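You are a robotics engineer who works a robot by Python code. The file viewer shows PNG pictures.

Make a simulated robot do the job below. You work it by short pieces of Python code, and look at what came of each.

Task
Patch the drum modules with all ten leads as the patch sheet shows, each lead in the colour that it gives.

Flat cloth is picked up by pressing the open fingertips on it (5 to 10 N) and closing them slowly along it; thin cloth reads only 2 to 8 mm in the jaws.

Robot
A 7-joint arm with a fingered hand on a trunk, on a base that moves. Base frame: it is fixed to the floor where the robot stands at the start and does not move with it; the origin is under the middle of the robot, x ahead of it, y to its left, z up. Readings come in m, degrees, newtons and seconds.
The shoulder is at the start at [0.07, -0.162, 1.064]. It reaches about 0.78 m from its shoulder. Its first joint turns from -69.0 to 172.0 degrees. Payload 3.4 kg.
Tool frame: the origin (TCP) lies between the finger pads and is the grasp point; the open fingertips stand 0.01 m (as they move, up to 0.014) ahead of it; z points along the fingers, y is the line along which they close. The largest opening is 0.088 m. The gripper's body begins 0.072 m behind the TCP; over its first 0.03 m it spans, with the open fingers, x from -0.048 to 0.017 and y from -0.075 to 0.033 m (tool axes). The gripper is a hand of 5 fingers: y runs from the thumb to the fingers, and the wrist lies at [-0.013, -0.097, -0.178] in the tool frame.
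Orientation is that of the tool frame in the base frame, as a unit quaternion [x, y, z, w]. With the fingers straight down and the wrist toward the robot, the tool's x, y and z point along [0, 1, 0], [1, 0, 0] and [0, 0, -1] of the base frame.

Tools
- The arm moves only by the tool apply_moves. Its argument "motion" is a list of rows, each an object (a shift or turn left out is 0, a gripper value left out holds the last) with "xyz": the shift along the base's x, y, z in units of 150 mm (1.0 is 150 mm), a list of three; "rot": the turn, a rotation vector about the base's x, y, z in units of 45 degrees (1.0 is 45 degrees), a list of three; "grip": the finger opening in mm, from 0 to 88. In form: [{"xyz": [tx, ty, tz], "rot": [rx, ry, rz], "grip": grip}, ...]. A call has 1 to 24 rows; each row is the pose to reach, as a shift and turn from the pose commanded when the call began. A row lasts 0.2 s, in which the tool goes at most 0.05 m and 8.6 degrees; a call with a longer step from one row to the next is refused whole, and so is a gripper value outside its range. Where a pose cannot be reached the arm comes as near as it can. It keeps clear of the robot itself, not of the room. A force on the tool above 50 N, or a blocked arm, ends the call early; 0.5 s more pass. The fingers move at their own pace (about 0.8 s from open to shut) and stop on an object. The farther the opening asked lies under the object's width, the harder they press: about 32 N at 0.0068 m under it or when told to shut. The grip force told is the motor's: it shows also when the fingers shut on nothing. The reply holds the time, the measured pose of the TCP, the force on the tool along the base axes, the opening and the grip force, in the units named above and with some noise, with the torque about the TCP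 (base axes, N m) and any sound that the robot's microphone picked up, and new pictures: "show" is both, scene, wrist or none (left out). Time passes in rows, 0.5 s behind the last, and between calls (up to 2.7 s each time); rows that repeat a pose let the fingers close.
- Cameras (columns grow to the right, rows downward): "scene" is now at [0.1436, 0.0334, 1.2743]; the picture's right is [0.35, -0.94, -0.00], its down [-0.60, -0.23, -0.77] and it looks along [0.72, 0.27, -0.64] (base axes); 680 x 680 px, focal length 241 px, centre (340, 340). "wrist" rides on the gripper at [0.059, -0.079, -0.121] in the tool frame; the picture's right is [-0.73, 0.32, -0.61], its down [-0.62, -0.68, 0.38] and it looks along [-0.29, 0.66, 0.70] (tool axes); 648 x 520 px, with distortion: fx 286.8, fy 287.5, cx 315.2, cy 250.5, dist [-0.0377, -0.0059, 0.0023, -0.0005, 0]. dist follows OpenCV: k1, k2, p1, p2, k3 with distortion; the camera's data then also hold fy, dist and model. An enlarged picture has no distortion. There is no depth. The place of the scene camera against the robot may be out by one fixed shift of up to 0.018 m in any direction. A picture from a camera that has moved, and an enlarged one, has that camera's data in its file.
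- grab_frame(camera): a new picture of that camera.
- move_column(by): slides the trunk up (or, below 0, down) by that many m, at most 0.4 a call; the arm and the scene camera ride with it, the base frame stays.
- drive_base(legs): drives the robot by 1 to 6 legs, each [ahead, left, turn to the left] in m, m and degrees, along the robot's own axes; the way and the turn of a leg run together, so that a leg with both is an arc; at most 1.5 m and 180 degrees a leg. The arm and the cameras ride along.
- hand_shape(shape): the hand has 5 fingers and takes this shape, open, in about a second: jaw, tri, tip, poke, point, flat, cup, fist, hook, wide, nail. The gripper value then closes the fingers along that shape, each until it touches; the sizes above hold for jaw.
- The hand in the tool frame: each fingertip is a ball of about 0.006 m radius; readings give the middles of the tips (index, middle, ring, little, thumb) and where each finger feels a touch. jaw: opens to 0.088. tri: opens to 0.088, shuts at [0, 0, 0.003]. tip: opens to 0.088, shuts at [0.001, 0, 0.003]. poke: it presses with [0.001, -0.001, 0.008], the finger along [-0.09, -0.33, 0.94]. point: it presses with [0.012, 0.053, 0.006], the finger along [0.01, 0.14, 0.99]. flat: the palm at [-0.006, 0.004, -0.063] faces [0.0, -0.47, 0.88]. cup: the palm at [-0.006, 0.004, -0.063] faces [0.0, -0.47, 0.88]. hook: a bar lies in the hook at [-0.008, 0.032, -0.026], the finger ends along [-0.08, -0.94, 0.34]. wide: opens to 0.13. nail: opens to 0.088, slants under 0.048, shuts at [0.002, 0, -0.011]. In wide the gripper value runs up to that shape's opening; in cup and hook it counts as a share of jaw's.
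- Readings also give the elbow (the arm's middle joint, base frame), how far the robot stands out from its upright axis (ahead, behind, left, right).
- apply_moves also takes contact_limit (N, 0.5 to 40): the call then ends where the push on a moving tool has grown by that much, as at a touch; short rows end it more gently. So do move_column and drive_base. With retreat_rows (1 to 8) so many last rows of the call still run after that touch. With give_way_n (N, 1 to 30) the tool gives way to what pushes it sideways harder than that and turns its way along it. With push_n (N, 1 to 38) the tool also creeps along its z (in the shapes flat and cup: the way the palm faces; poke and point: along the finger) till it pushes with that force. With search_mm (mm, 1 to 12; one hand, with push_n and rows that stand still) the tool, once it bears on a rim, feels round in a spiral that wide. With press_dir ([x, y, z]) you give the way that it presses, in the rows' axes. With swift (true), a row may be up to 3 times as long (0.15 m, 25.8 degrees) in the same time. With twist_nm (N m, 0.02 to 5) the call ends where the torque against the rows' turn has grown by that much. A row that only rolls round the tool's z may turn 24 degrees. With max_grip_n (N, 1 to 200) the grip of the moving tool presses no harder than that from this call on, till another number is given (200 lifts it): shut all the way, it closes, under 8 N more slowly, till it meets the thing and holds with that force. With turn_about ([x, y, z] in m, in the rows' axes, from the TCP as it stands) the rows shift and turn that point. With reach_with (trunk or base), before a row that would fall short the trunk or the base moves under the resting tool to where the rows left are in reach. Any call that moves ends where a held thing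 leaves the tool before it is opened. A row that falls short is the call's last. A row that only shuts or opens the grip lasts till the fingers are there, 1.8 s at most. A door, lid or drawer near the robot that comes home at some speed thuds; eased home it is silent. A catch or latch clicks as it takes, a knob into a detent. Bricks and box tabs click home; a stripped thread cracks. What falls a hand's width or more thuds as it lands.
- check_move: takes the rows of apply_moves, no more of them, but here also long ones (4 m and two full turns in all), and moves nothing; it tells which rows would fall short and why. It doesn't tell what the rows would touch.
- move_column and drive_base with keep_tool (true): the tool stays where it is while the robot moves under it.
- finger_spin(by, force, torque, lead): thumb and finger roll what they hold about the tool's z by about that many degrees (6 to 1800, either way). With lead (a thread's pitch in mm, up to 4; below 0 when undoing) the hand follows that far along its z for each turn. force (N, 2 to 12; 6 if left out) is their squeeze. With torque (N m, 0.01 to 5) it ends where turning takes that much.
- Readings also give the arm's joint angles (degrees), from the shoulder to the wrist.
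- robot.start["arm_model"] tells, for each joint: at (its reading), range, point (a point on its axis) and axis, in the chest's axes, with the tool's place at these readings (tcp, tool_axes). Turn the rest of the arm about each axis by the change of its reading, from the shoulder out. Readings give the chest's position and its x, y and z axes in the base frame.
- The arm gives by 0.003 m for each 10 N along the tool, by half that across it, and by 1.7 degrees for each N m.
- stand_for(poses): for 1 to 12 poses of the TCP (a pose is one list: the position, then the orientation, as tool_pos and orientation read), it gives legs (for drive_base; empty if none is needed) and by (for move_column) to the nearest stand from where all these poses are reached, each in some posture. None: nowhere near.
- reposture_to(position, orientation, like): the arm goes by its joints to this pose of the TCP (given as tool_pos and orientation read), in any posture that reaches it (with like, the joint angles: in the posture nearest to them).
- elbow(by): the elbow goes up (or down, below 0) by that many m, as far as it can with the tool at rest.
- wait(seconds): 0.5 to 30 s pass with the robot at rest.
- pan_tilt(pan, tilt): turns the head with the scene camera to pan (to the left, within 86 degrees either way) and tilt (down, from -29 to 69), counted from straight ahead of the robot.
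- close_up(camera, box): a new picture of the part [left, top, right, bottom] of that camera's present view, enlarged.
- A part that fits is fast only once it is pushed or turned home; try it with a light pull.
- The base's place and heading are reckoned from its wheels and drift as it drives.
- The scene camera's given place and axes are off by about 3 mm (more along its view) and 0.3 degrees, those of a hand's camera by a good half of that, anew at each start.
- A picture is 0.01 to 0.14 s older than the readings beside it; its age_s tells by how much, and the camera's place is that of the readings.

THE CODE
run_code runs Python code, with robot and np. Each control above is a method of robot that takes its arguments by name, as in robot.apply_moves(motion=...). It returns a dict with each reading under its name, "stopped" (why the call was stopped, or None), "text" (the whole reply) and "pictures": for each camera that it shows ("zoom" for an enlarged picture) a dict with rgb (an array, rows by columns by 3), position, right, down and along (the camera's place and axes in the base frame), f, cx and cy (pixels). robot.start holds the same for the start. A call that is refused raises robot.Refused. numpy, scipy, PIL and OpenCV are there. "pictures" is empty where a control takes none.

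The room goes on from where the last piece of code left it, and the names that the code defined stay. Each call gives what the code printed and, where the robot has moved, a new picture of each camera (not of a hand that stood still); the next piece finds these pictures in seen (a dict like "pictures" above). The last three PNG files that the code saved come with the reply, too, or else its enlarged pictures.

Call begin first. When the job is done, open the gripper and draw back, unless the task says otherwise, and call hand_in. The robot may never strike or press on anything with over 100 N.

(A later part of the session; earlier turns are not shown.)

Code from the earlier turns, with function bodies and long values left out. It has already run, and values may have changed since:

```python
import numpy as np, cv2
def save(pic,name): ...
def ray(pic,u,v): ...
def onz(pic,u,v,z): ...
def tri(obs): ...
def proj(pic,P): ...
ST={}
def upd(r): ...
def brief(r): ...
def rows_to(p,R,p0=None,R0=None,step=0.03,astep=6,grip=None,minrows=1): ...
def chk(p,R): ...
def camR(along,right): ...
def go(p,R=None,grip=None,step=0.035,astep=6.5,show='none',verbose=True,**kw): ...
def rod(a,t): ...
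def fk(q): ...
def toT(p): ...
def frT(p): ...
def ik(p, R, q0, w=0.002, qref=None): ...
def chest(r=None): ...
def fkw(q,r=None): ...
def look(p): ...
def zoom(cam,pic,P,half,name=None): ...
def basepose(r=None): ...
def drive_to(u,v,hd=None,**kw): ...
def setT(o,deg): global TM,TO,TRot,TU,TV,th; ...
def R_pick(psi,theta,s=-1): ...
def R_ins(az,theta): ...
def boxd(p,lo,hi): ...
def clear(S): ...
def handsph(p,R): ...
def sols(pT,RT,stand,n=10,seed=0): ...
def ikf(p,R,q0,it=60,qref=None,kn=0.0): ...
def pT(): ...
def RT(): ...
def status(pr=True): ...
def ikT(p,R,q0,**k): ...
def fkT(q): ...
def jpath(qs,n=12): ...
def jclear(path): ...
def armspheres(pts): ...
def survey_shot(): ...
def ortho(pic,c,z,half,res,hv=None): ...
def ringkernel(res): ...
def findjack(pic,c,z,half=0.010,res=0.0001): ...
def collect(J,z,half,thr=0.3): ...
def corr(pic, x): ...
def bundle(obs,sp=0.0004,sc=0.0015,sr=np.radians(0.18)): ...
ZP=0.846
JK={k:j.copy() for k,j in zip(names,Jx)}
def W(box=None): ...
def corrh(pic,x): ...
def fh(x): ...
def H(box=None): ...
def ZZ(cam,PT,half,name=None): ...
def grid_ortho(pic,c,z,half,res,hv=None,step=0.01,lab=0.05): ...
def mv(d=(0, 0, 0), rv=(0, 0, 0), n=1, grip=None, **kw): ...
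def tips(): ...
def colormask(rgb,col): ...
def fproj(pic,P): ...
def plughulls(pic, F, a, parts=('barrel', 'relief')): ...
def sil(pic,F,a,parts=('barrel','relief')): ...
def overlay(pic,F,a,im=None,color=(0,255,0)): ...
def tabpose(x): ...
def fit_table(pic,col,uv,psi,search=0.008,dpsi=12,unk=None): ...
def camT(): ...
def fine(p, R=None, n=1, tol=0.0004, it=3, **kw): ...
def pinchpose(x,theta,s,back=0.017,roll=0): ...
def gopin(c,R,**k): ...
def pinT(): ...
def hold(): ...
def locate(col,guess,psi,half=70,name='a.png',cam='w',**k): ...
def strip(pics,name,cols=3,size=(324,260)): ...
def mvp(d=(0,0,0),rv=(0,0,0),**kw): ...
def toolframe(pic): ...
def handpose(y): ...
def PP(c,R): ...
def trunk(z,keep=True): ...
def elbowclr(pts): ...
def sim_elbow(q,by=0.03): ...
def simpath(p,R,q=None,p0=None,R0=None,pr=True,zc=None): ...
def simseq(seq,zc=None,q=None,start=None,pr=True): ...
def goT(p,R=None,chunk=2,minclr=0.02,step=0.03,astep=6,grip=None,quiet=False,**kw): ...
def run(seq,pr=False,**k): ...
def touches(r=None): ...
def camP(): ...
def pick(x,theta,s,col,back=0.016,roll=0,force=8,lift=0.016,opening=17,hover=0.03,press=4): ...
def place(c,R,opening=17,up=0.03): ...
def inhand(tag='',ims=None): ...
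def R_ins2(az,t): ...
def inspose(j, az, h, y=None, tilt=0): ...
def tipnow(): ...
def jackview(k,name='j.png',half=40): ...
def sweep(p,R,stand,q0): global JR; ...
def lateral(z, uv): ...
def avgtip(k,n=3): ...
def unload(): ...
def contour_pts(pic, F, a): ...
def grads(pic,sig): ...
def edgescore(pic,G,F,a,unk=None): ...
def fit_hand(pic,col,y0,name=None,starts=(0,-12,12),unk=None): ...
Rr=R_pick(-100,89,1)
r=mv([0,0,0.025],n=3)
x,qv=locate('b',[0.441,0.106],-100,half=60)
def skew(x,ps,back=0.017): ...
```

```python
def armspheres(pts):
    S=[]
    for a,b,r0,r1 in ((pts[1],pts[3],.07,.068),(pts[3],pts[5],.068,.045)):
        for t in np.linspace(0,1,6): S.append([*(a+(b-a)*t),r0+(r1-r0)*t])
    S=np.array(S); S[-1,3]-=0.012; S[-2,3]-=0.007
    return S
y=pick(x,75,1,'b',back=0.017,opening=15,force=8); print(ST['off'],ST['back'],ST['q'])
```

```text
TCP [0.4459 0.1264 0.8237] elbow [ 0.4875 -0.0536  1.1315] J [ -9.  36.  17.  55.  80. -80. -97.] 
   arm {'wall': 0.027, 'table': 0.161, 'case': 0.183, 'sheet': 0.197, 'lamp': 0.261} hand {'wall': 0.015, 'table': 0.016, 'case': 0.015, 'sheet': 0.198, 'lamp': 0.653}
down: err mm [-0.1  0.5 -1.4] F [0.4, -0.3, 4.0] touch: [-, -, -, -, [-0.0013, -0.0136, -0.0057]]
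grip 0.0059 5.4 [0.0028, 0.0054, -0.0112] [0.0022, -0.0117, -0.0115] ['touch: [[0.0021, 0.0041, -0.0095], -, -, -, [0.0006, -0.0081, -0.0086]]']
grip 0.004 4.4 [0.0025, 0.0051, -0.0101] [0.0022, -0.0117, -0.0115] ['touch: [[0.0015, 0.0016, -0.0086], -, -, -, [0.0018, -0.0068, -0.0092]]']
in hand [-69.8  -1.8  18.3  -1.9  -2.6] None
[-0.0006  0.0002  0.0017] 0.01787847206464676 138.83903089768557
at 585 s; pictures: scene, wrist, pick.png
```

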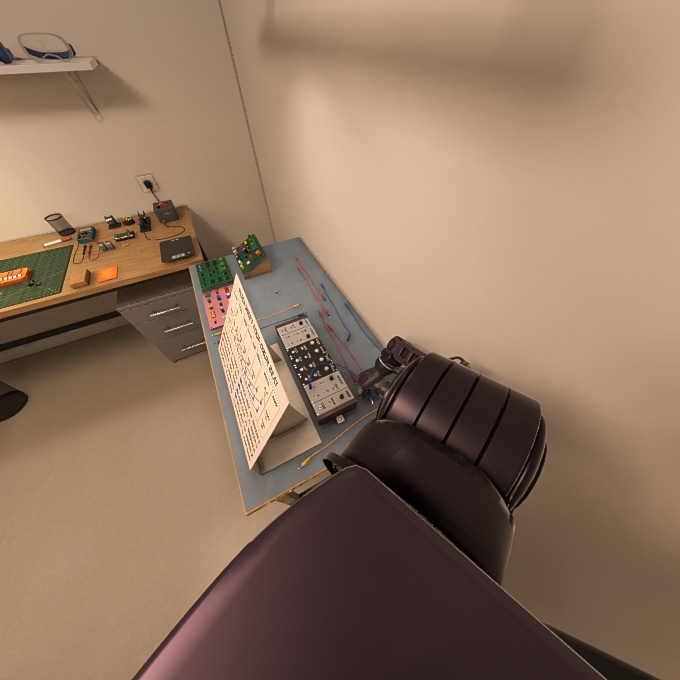

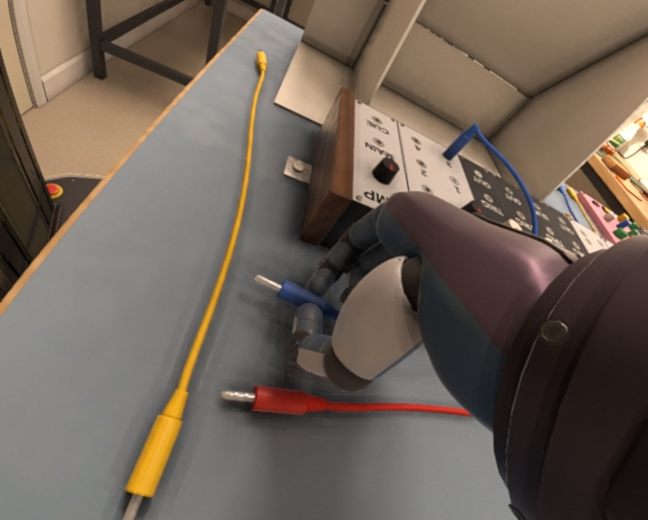

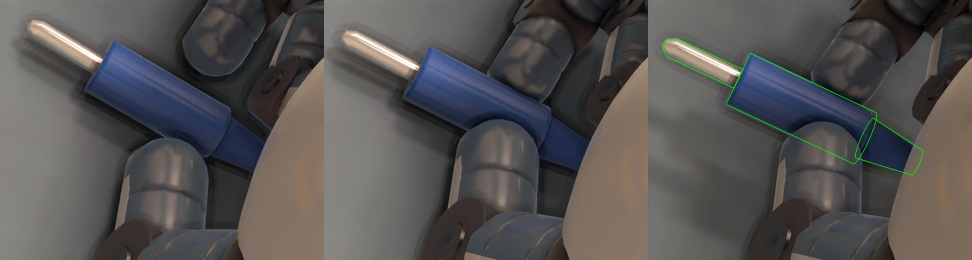

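```python
r=mv([-0.005,0.005,0.035],n=5); hold()
for az in (100,110,120):
  for zc in (1.38,1.3,1.21):
    print('az',az,'zc',zc)
    seq=[PP([0.42,0.16,0.90],R_pick(-95,100,1)),PP([0.38,0.18,0.91],R_pick(az-185,135,1)),inspose(JK['MO'],az,0.02),inspose(JK['MO'],az,-0.007)]
    C,c=chest(); c2=c.copy(); c2[2]=zc; q=np.array(ST['r']['joint angles'])
    for t in np.linspace(0,1,6): q,_,_=ikf(C.T@(ST['p']-(c+(c2-c)*t)),C.T@ST['R'].as_matrix(),q)
    print(q.round(),simseq(seq,zc=zc,q=q,pr=False),ST['qsim'].round())
```

```text
grip 0.0044 3.8 [0.0025, 0.0051, -0.0101] [0.0022, -0.0117, -0.0115] ['touch: [[0.0032, 0.0025, -0.009], -, -, -, [0.0016, -0.0072, -0.0099]]']
az 100 zc 1.38
[0.42  0.164 0.89 ] [-20.  27.  30.  88.  71. -77. -99.] err 0.0 arm {'wall': 0.007} hand {'wall': 0.028, 'case': 0.019}
[0.345 0.201 0.896] [ -20.   -3.   45.   82.   87.  -71. -172.] err 0.0752 arm {} hand {}
[0.345 0.201 0.869] [ -21.   -6.   45.   78.   86.  -71. -172.] err 0.1255 arm {} hand {'case': 0.016}
[-14.  46.   0.  62.  98. -69. -92.] False [ -21.   -6.   45.   78.   86.  -71. -172.]
az 100 zc 1.3
[0.42  0.164 0.89 ] [-29.  37.  31. 103.  80. -75. -84.] err 0.0 arm {'wall': -0.03} hand {'wall': 0.028, 'case': 0.019}
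[0.379 0.189 0.904] [ -25.   15.   41.  111.   76.  -70. -123.] err 0.0 arm {'wall': 0.02} hand {}
[-29.  54.  10.  83. 103. -68. -78.] False [ -21.    4.   41.   94.   94.  -65. -169.]
az 100 zc 1.21
[0.42  0.164 0.89 ] [-39.  48.  41. 115.  90. -75. -72.] err 0.0 arm {'wall': -0.052} hand {'wall': 0.028, 'case': 0.019}
[0.379 0.189 0.904] [ -28.   22.   46.  126.   78.  -75. -105.] err 0.0 arm {'wall': -0.024} hand {}
[-45.  61.  29.  98. 108. -70. -67.] False [ -25.    7.   43.  114.   91.  -65. -148.]
az 110 zc 1.38
[0.42  0.164 0.89 ] [-20.  27.  30.  88.  71. -77. -99.] err 0.0 arm {'wall': 0.007} hand {'wall': 0.028, 'case': 0.019}
[0.343 0.2   0.896] [ -12.    5.   47.   83.   86.  -81. -172.] err 0.0388 arm {} hand {}
[0.343 0.2   0.869] [ -10.    5.   47.   80.   83.  -81. -172.] err 0.0313 arm {} hand {'case': 0.016}
[-14.  46.   0.  62.  98. -69. -92.] False [ -10.    5.   47.   80.   83.  -81. -172.]
az 110 zc 1.3
[0.42  0.164 0.89 ] [-29.  37.  31. 103.  80. -75. -84.] err 0.0 arm {'wall': -0.03} hand {'wall': 0.028, 'case': 0.019}
[0.377 0.189 0.904] [ -25.   20.   39.  106.   83.  -74. -130.] err 0.0 arm {'wall': 0.019} hand {}
[-29.  54.  10.  83. 103. -68. -78.] False [ -19.   11.   40.   89.   97.  -74. -172.]
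az 110 zc 1.21
[0.42  0.164 0.89 ] [-39.  48.  41. 115.  90. -75. -72.] err 0.0 arm {'wall': -0.052} hand {'wall': 0.028, 'case': 0.019}
[0.377 0.189 0.904] [ -29.   29.   44.  120.   88.  -76. -113.] err 0.0 arm {'wall': -0.024} hand {}
[-45.  61.  29.  98. 108. -70. -67.] False [ -22.   11.   45.  109.   95.  -76. -152.]
az 120 zc 1.38
[0.42  0.164 0.89 ] [-20.  27.  30.  88.  71. -77. -99.] err 0.0 arm {'wall': 0.007} hand {'wall': 0.028, 'case': 0.019}
[0.342 0.199 0.896] [ -14.   14.   37.   80.   93.  -81. -172.] err 0.026 arm {} hand {}
[0.342 0.199 0.869] [ -13.   13.   37.   77.   90.  -81. -172.] err 0.0371 arm {} hand {'case': 0.016}
[-14.  46.   0.  62.  98. -69. -92.] False [ -13.   13.   37.   77.   90.  -81. -172.]
az 120 zc 1.3
[0.42  0.164 0.89 ] [-29.  37.  31. 103.  80. -75. -84.] err 0.0 arm {'wall': -0.03} hand {'wall': 0.028, 'case': 0.019}
[0.376 0.188 0.904] [ -24.   26.   36.  101.   88.  -79. -137.] err 0.0 arm {'wall': 0.017} hand {}
[0.342 0.199 0.869] [ -17.   16.   37.   85.   99.  -81. -172.] err 0.0056 arm {} hand {'case': 0.016}
[-29.  54.  10.  83. 103. -68. -78.] False [ -17.   16.   37.   85.   99.  -81. -172.]
az 120 zc 1.21
[0.42  0.164 0.89 ] [-39.  48.  41. 115.  90. -75. -72.] err 0.0 arm {'wall': -0.052} hand {'wall': 0.028, 'case': 0.019}
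[0.376 0.188 0.904] [ -31.   36.   41.  115.   96.  -77. -121.] err 0.0 arm {'wall': -0.025} hand {}
[-45.  61.  29.  98. 108. -70. -67.] False [ -23.   20.   40.  102.  103.  -79. -157.]
at 586 s; pictures: scene, wrist
```

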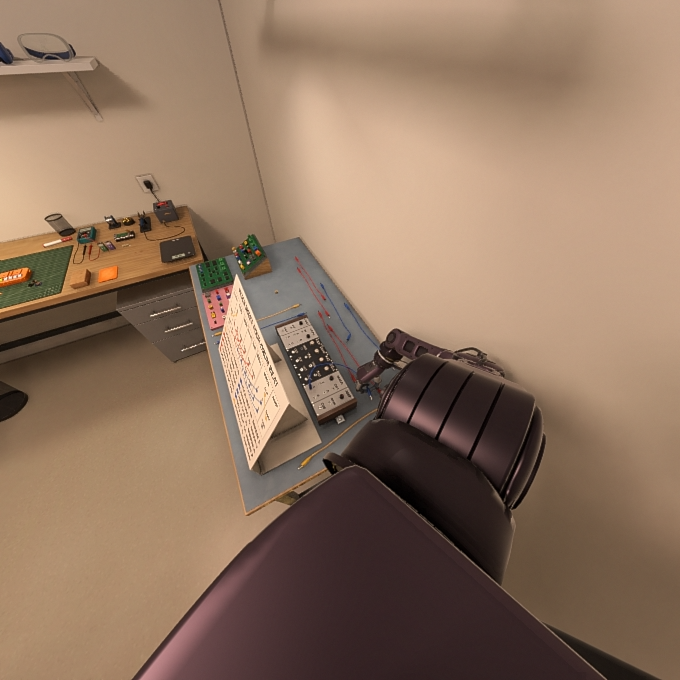

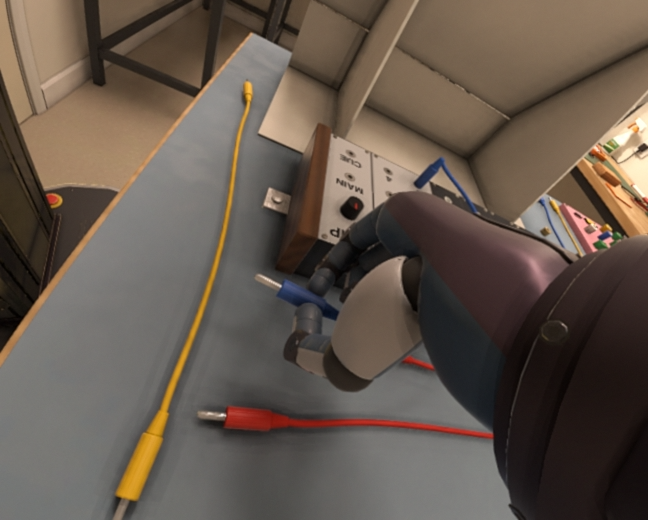

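```python
def simseq(seq,zc=None,q=None,start=None,pr=True):
    q=np.array(ST['r']['joint angles']) if q is None else q; p0,R0=(pT(),RT()) if start is None else start; ok=True
    C,c=chest(); zc=c[2] if zc is None else zc; ST['bad']=[]
    for p,R in seq:
        if isinstance(p,str):
            wa={};e=0
            if p=='z':
                for t in np.linspace(0,1,7)[1:]:
                    c2=c.copy(); c2[2]=zc+(R-zc)*t; q,e_,ea=ikf(C.T@(frT(p0)-c2),C.T@(TRot*R0).as_matrix(),q); e=max(e,e_,np.radians(ea)*0.1)
                    for k,v in clear(armspheres(toT(fk(q)[2]@C.T+c2))).items(): wa[k]=min(wa.get(k,9),v)
                zc=R; good=e<0.002 and min(wa.values())>0.035
            else: q=sim_elbow(q,-R); good=True
            msg=f"{p} {R} {q.round()} err {e:.4f} { {k:v for k,v in wa.items() if v<0.06} }"
        else:
            q,wa,wh,e=simpath(p,R,q=q,p0=p0,R0=R0,pr=False,zc=zc); p0,R0=np.array(p),R
            good=e<0.002 and min(wa.values())>0.02 and wh['wall']>0.004 and wh['sheet']>0.01
            msg=f"{np.array(p).round(3)} {q.round()} err {e:.4f} arm { {k:v for k,v in wa.items() if v<0.06} } hand { {k:v for k,v in wh.items() if v<0.03} }"
        if pr is not None and (pr or not good): print(msg)
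        if not good: ST['bad'].append(msg)
        ok&=good
    ST['qsim']=q
    return ok
def run(seq,pr=False,**k):
    if not simseq(seq,pr=pr): raise RuntimeError('path check failed')
    k.setdefault('quiet',True)
    for p,R in seq:
        if isinstance(p,str):
            if p=='z': trunk(R)
            else: upd(robot.elbow(by=R))
        else: goT(p,R,**k)
    status()
r=mv(grip=0,n=3,max_grip_n=9); hold(); inhand('')
seq=[('e',-0.02),PP([0.40,0.16,0.895],R_pick(-95,100,1)),PP([0.37,0.18,0.91],R_pick(-82,135,1)),('z',1.22),inspose(JK['MO'],105,0.02),inspose(JK['MO'],105,-0.007)]
print(simseq(seq))
```

```text
grip 0.0044 4.5 [0.0025, 0.0051, -0.0101] [0.0022, -0.0117, -0.0115] ['touch: [[0.0026, 0.0024, -0.0093], -, -, -, [0.002, -0.0073, -0.0104]]']
 hand [-70.5  -1.1  18.4  -1.9  -2.6] grip 0.0044 4.5 pinch [0.442 0.13  0.857]
e -0.02 [-13.  39.  12.  62.  86. -77. -91.] err 0.0000 {}
[0.4   0.164 0.885] [-19.  25.  28.  89.  68. -76. -98.] err 0.0000 arm {'wall': 0.034} hand {'case': 0.016}
[0.368 0.189 0.904] [ -23.   15.   32.   93.   80.  -62. -140.] err 0.0000 arm {} hand {}
z 1.22 [ -29.   24.   42.  124.   80.  -72. -107.] err 0.0000 {'wall': 0.058}
[0.344 0.201 0.897] [ -27.   12.   42.  115.   95.  -65. -148.] err 0.0000 arm {} hand {}
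[0.344 0.201 0.87 ] [ -26.   11.   41.  110.   96.  -66. -154.] err 0.0000 arm {} hand {'case': 0.017}
True
at 587 s; pictures: scene, wrist, 881_zoom.png
```

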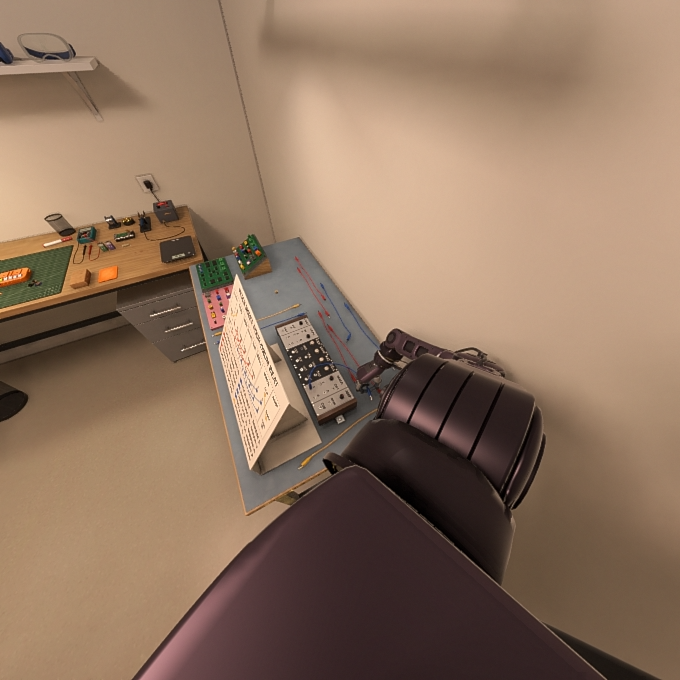

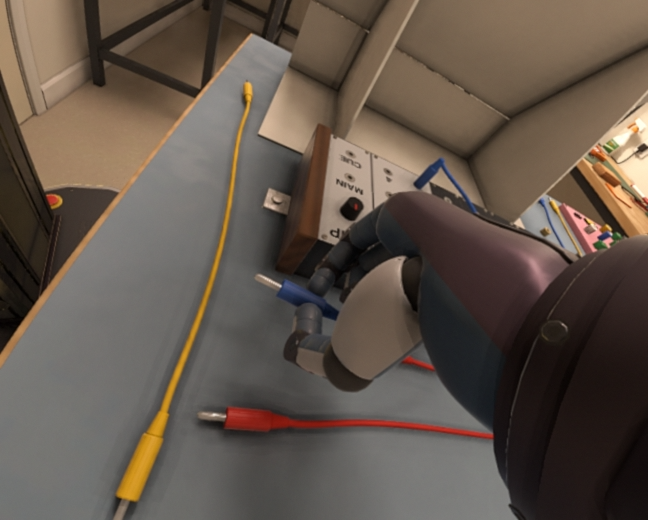

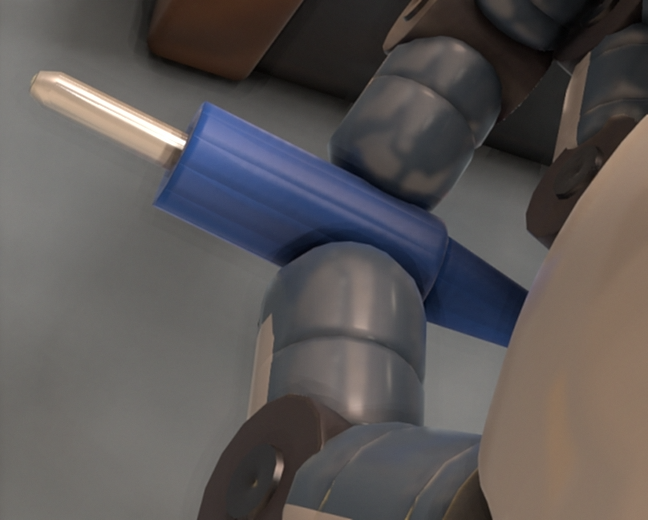

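```python
ims=[]
run([PP([0.435,0.14,0.89],RT()),('e',-0.02),PP([0.40,0.16,0.90],R_pick(-95,100,1))],step=0.02,astep=5); inhand('1',ims)
run([PP([0.37,0.18,0.91],R_pick(-82,135,1)),('z',1.22)],step=0.02,astep=5); inhand('2',ims)
run([inspose(JK['MO'],105,0.02)],step=0.02,astep=5); inhand('3',ims)
strip(ims,'s.png')
```

```text
[0.434 0.139 0.879] [-16.  42.  13.  70.  87. -78. -84.] err 0.0000 arm {'wall': 0.007} hand {'wall': 0.023, 'case': 0.026}
Traceback (most recent call last):
  File "code113", line 2, in <module>
    run([PP([0.435,0.14,0.89],RT()),('e',-0.02),PP([0.40,0.16,0.90],R_pick(-95,100,1))],step=0.02,astep=5); inhand('1',ims)
    ~~~^^^^^^^^^^^^^^^^^^^^^^^^^^^^^^^^^^^^^^^^^^^^^^^^^^^^^^^^^^^^^^^^^^^^^^^^^^^^^^^^^^^^^^^^^^^^^^^^^^^
  File "code112", line 24, in run
    if not simseq(seq,pr=pr): raise RuntimeError('path check failed')
                              ^^^^^^^^^^^^^^^^^^^^^^^^^^^^^^^^^^^^^^^
RuntimeError: path check failed
at 587 s; pictures: none, as the robot has not moved
```

```python
ims=[]
run([('e',-0.02),PP([0.425,0.145,0.885],R_pick(-100,82,1)),PP([0.40,0.16,0.90],R_pick(-95,100,1))],step=0.02,astep=5); inhand('1',ims)
run([PP([0.37,0.18,0.91],R_pick(-82,135,1)),('z',1.22)],step=0.02,astep=5); inhand('2',ims)
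run([inspose(JK['MO'],105,0.02)],step=0.02,astep=5); inhand('3',ims)
strip(ims,'s.png')
```

```text
HALT
t 588.9 pos [0.7856, 0.07, 0.8738] q [-0.686, 0.724, -0.052, -0.051] F [-1.2, -0.6, -0.1] T [0.01, 0.01, 0.01] grip 0.0044 3.3 stop None J [-19.4, 45.0, 8.2, 76.4, 90.4, -68.9, -86.2]
  EXTRA ['touch: [[0.0033, 0.0019, -0.0087], -, -, -, [0.0023, -0.0079, -0.0106]]', "joints allow a turn about the tool's z of: [150.0, -120.0]", 'stops so far: 1, the hardest at 54 N']
TCP [0.4255 0.1449 0.8738] elbow [ 0.532  -0.0711  1.1666] J [-19.  45.   8.  76.  90. -69. -86.] 
   arm {'wall': 0.015, 'table': 0.217, 'case': 0.208, 'sheet': 0.222, 'lamp': 0.262} hand {'wall': 0.043, 'table': 0.066, 'case': 0.026, 'sheet': 0.175, 'lamp': 0.596}
Traceback (most recent call last):
  File "code114", line 2, in <module>
    run([('e',-0.02),PP([0.425,0.145,0.885],R_pick(-100,82,1)),PP([0.40,0.16,0.90],R_pick(-95,100,1))],step=0.02,astep=5); inhand('1',ims)
    ~~~^^^^^^^^^^^^^^^^^^^^^^^^^^^^^^^^^^^^^^^^^^^^^^^^^^^^^^^^^^^^^^^^^^^^^^^^^^^^^^^^^^^^^^^^^^^^^^^^^^^^^^^^^^^^^^^^^^
  File "code112", line 30, in run
    else: goT(p,R,**k)
          ~~~^^^^^^^^^
  File "code64", line 51, in goT
    print('HALT');brief(r);status(); raise RuntimeError('halt')
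                                     ^^^^^^^^^^^^^^^^^^^^^^^^^^
RuntimeError: halt
at 589 s; pictures: scene, wrist
```

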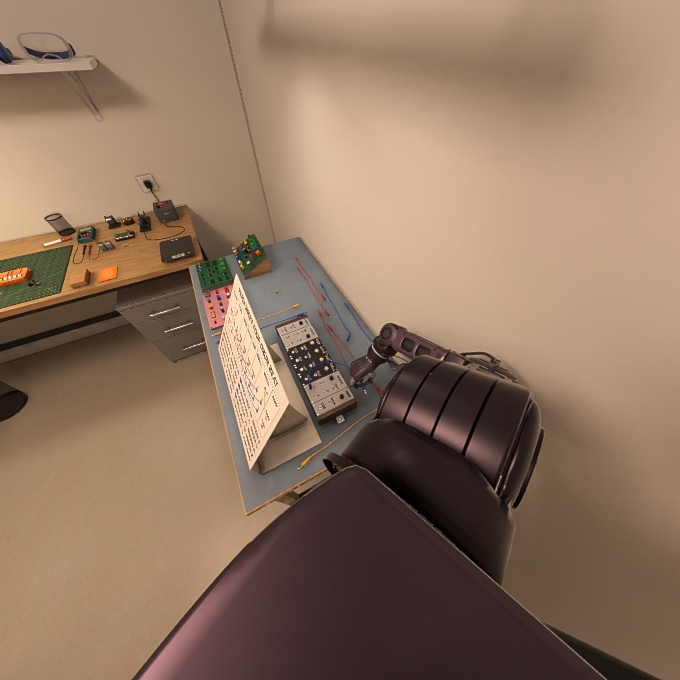

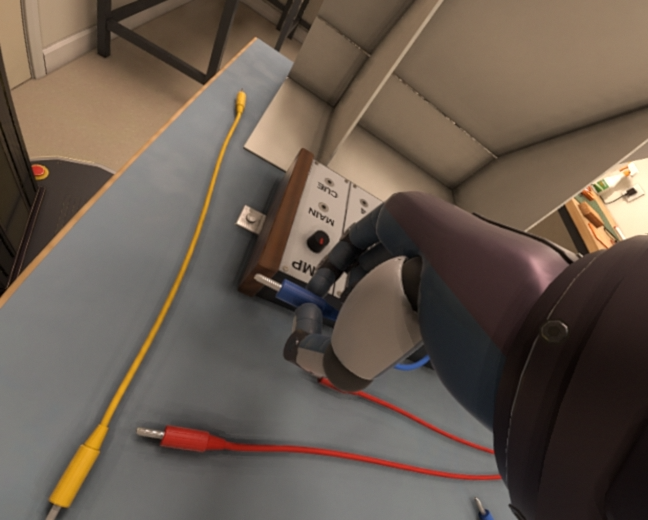

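```python
ims=[]
run([('e',-0.03),PP([0.40,0.16,0.895],R_pick(-95,100,1))],step=0.02,astep=5,minclr=0.012); inhand('1',ims)
run([PP([0.37,0.18,0.91],R_pick(-82,135,1)),('z',1.22)],step=0.02,astep=5); inhand('2',ims)
run([inspose(JK['MO'],105,0.02)],step=0.02,astep=5); inhand('3',ims)
strip(ims,'s.png')
```

```text
TCP [0.4003 0.1637 0.8843] elbow [ 0.4629 -0.121   1.11  ] J [-18.  24.  30.  90.  67. -77. -98.] 
   arm {'wall': 0.079, 'table': 0.227, 'case': 0.203, 'sheet': 0.207, 'lamp': 0.261} hand {'wall': 0.075, 'table': 0.076, 'case': 0.03, 'sheet': 0.148, 'lamp': 0.583}
1 hand [-69.7  -2.7  18.2  -1.6  -2.8] grip 0.0044 3.9 pinch [0.4   0.16  0.895]
TCP [0.3699 0.1886 0.9047] elbow [ 0.4882 -0.1672  0.9731] J [ -30.   24.   42.  124.   80.  -71. -108.] 
   arm {'wall': 0.059, 'table': 0.152, 'case': 0.174, 'sheet': 0.153, 'lamp': 0.412} hand {'wall': 0.088, 'table': 0.097, 'case': 0.051, 'sheet': 0.125, 'lamp': 0.605}
TCP [0.3699 0.1886 0.9047] elbow [ 0.4882 -0.1672  0.9731] J [ -30.   24.   42.  124.   80.  -71. -108.] 
   arm {'wall': 0.059, 'table': 0.152, 'case': 0.174, 'sheet': 0.153, 'lamp': 0.412} hand {'wall': 0.088, 'table': 0.097, 'case': 0.051, 'sheet': 0.125, 'lamp': 0.605}
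2 hand [-70.1  -2.1  18.8  -4.6  -1.9] grip 0.0024 4.4 pinch [0.372 0.18  0.911]
TCP [0.345  0.1997 0.8962] elbow [ 0.4379 -0.1903  0.9475] J [ -28.   13.   42.  114.   97.  -65. -149.] 
   arm {'wall': 0.095, 'table': 0.108, 'case': 0.123, 'sheet': 0.153, 'lamp': 0.414} hand {'wall': 0.086, 'table': 0.058, 'case': 0.043, 'sheet': 0.105, 'lamp': 0.681}
3 hand [-68.5  -0.7  18.6  -3.2  -2.7] grip 0.0028 4.1 pinch [0.348 0.189 0.898]
at 604 s; pictures: scene, wrist, s.png
```

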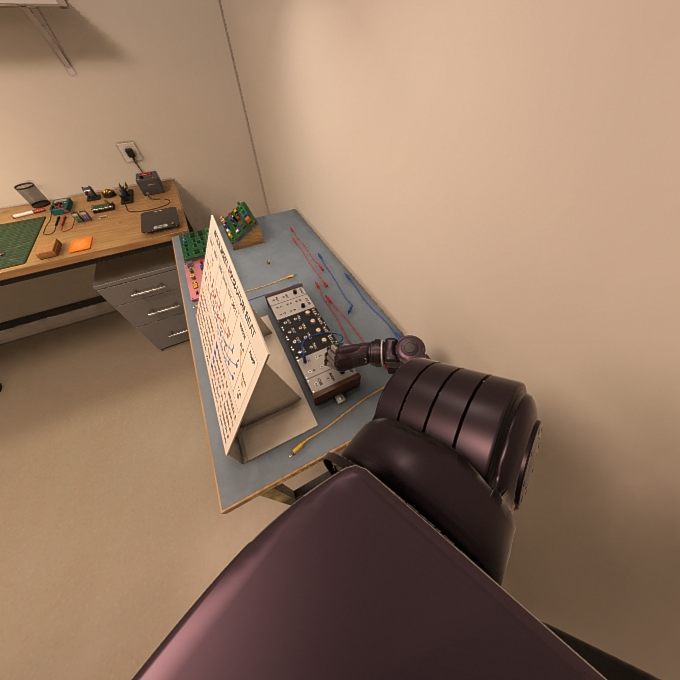

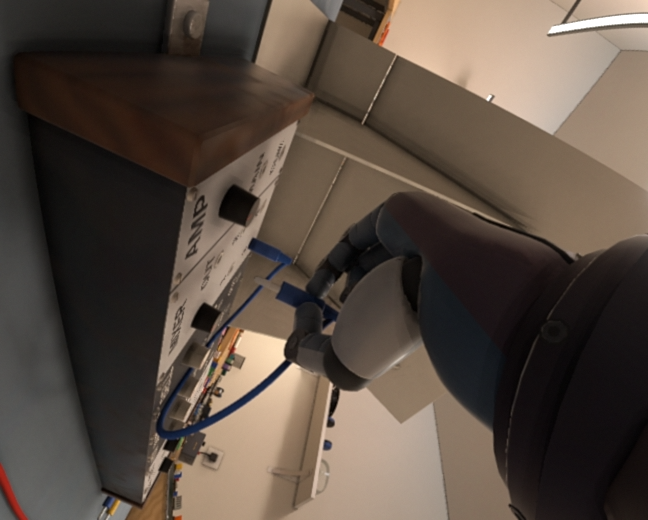

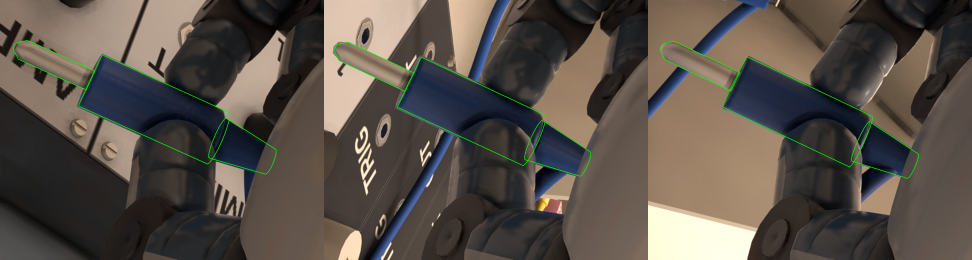

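```python
p,R=inspose(JK['MO'],105,0.004); fine(p,R,it=2,contact_limit=3)
z=jackview('MO',half=36); tp,a=tipnow(); print((tp-[*JK['MO'],ZP])*1000,a,ST['r']['grip_width']); print(np.array(toT(z['position'])))
```

```text
[-0.1868  0.8852  4.032 ] [-0.0043  0.0046 -1.    ] 0.0028
[0.4555 0.0915 0.8677]
at 606 s; pictures: scene, wrist, j.png
```

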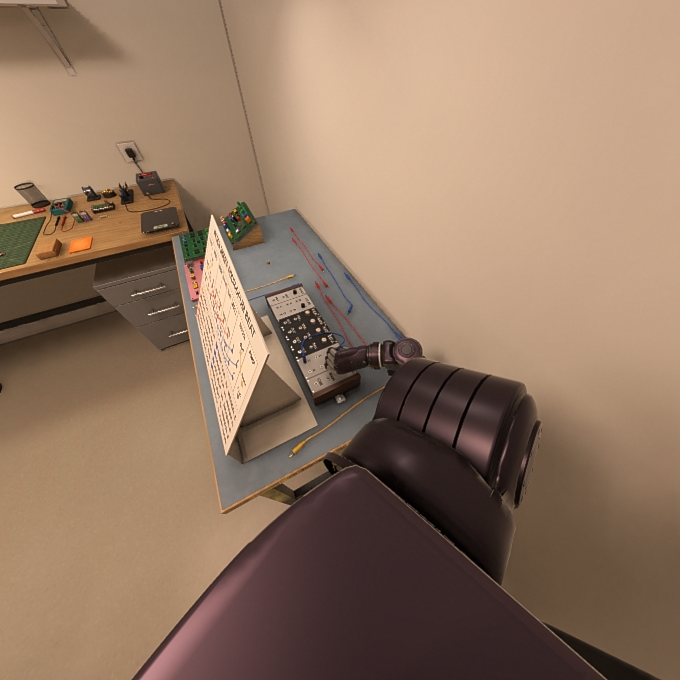

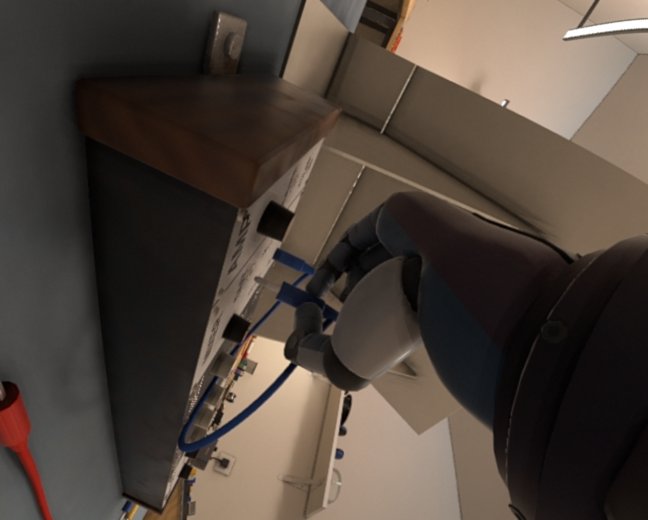

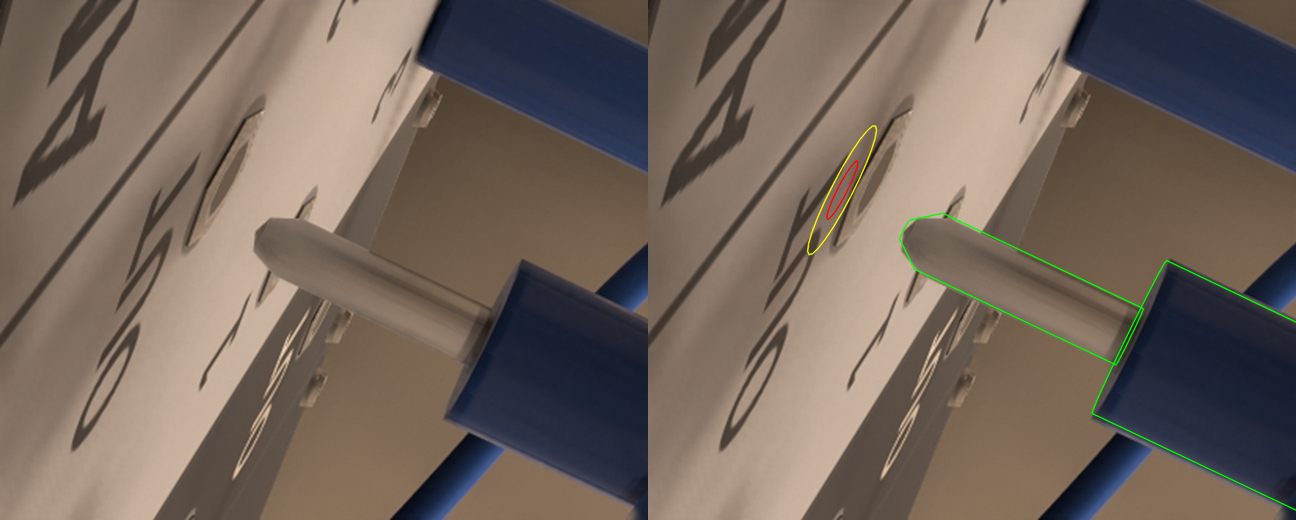

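```python
Z0=z
off,side,dv,hh=lateral(z,(229,177)); print(off,side,dv,hh)
e=tipnow()[0]-[*JK['MO'],ZP]; print('depth err',e@dv)
r=mv(side*off,n=2)
z=jackview('MO',half=36); tp,a=tipnow(); e=tp-[*JK['MO'],ZP]; print(e*1000,'depth',e@dv,ST['r']['grip_width'])
```

```text
0.00197628610346293 [-0.6826 -0.7308  0.    ] [-0.7308  0.6826  0.    ] 0.002664256728300951
depth err 0.0007407294933705937
[ 0.7412 -1.3236  4.429 ] depth -0.0014451856682515453 0.0028
at 607 s; pictures: scene, wrist, j.png
```

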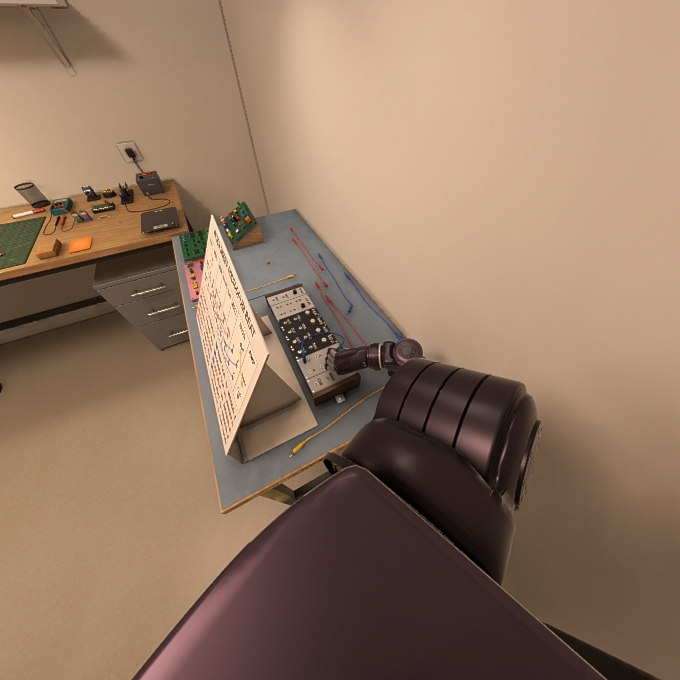

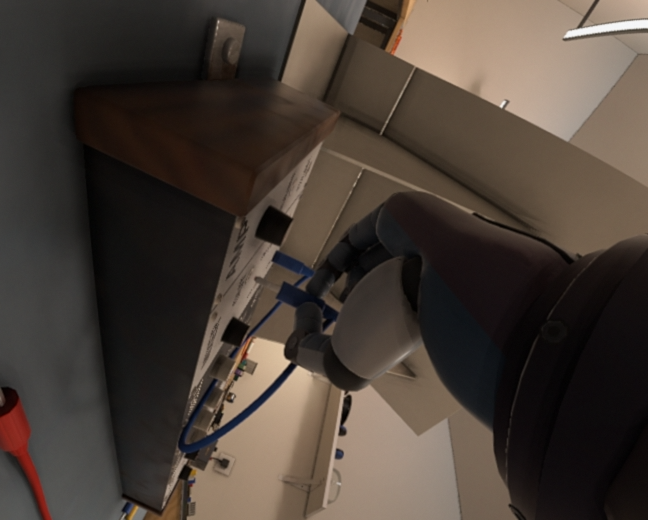

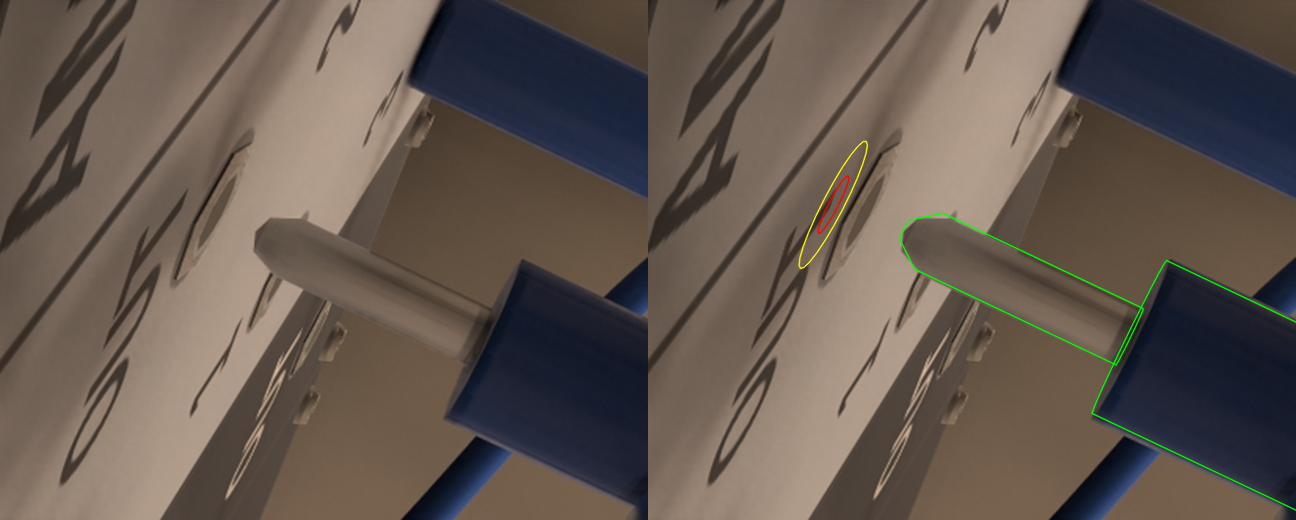

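```python
off,side,dv,hh=lateral(z,(216,211)); print(off,hh)
e=avgtip('MO',3); print('depth',e@dv)
r=mv(side*off-dv*(e@dv-0.0005),n=2)
JB=[232,250,300,305]
def down(total,step=0.002,lim=1.5,ims=None):
    d=0
    while d<total-1e-6:
        r=mv([0,0,-step],n=2,contact_limit=lim); d+=step
        print(round(d*1000,1),r['force'],r['stopped'] and 'STOP',r['grip_width'],end=' | ')
        if ims is not None: ims.append(W(JB))
        if r['stopped'] or r['force'][2]>lim+0.5: break
    print(); return r,d
ims=[]; r,d=down(0.008,ims=ims); strip(ims,'s.png',cols=4)
```

```text
-4.305979554604885e-05 0.002450772563593384
tip err mean [-0.85 -1.34  4.08] sd [0.62 0.96 0.53]
depth -0.00031648602933260117
2.0 [-0.1, 0.2, 0.0] None 0.0028 | 4.0 [0.8, 0.2, 1.3] None 0.0028 | 6.0 [0.6, -0.7, 1.1] STOP 0.0032 |
at 613 s; pictures: scene, wrist, s.png
```

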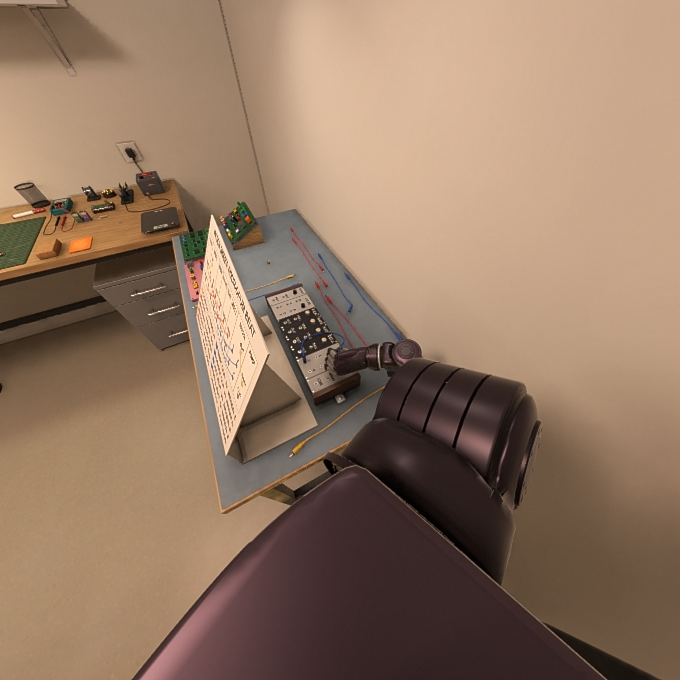

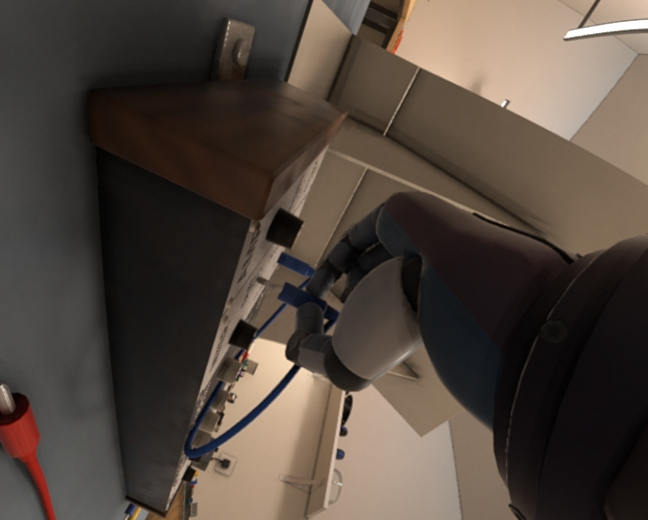

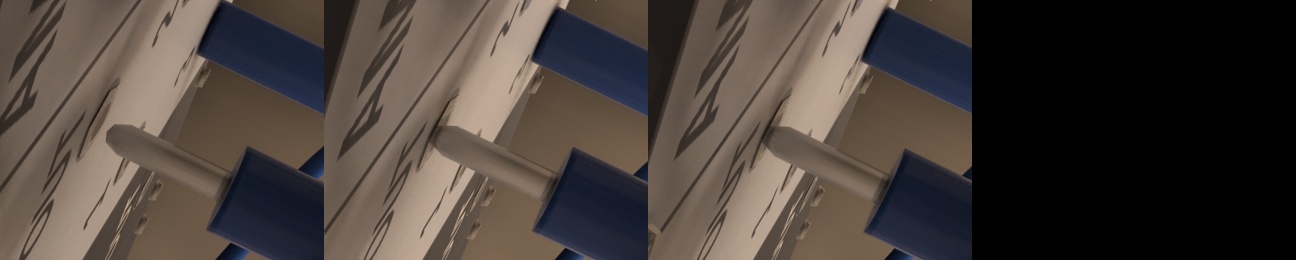

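```python
z=W([243,265,283,297]); save(z,'j.png'); inhand()
```

```text
hand [-70.2  -1.7  17.2  -2.6  -2.8] grip 0.0032 5.7 pinch [0.348 0.188 0.877]
at 613 s; pictures: j.png
```

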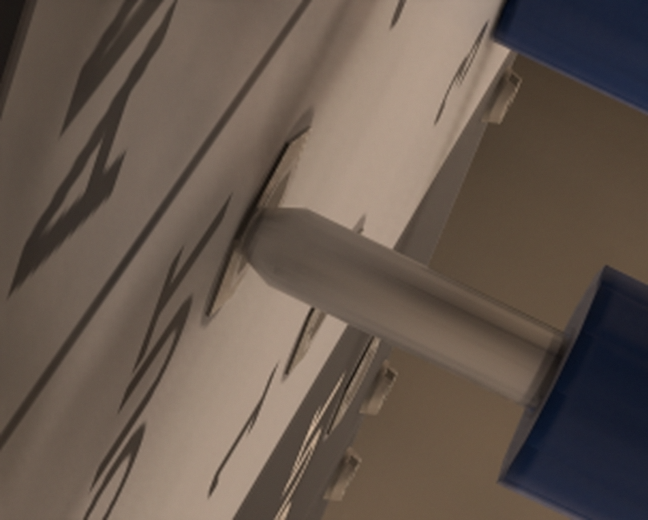

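```python
r=mv([0,0,0.003],n=2); r=mv(dv*0.0018-side*0.0003,n=2)
ims=[W(JB)]; r,d=down(0.008,ims=ims); strip(ims,'s.png',cols=3,size=(432,347))
```

```text
2.0 [0.5, 0.1, -0.9] None 0.0032 | 4.0 [0.1, 1.0, -0.3] None 0.0032 | 6.0 [-1.6, -1.0, 1.1] None 0.0032 | 8.0 [-0.6, 0.3, 3.0] None 0.0034 |
at 618 s; pictures: scene, wrist, s.png
```

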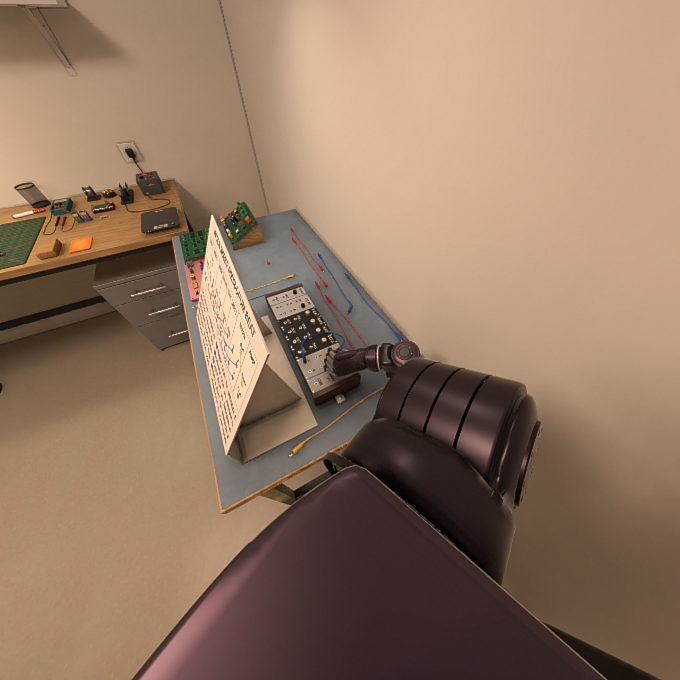

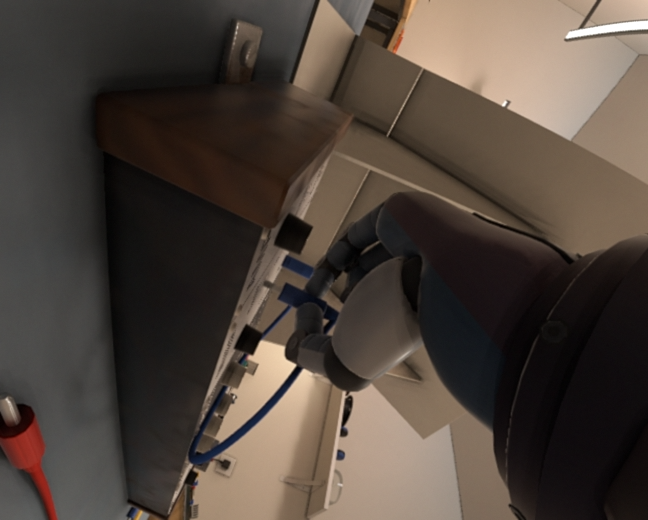

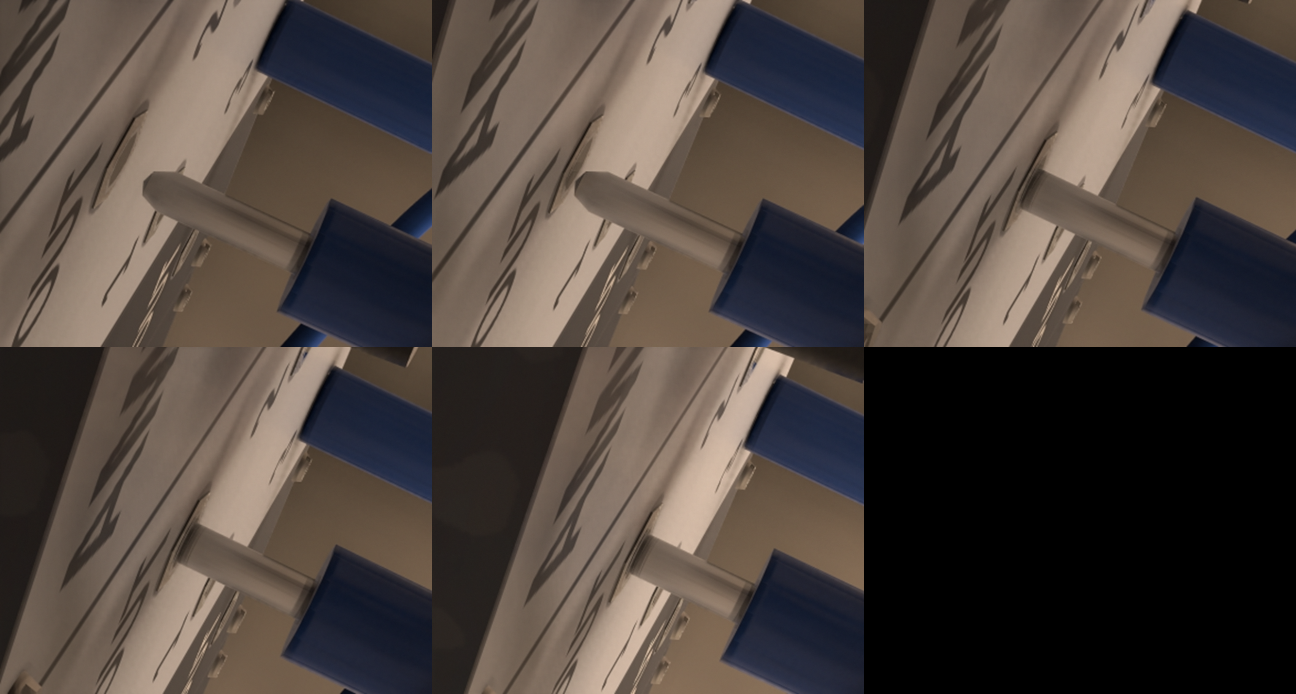

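```python
r=mv([0,0,-0.0015],n=3); print(r['force'],r['grip_width']); ims=[W(JB)]
tp,a=tipnow(); print('tip',(tp-[*JK['MO'],ZP])*1000)
r=mv(grip=22,n=2); ims.append(W(JB))
hz=RT().apply([0,0,1]); hz[2]=0; hz/=np.linalg.norm(hz)
r=mv(-hz*0.03+[0,0,0.008],n=4); ims.append(W([180,200,380,360]))
strip(ims,'s.png',cols=3,size=(432,347)); ZZ('h',[0.34,0.23,0.87],57,'hz.png');
```

```text
[0.5, 0.0, 3.9] 0.003
tip [-1.089   0.2125 -4.6179]
at 622 s; pictures: scene, wrist, s.png, hz.png
```

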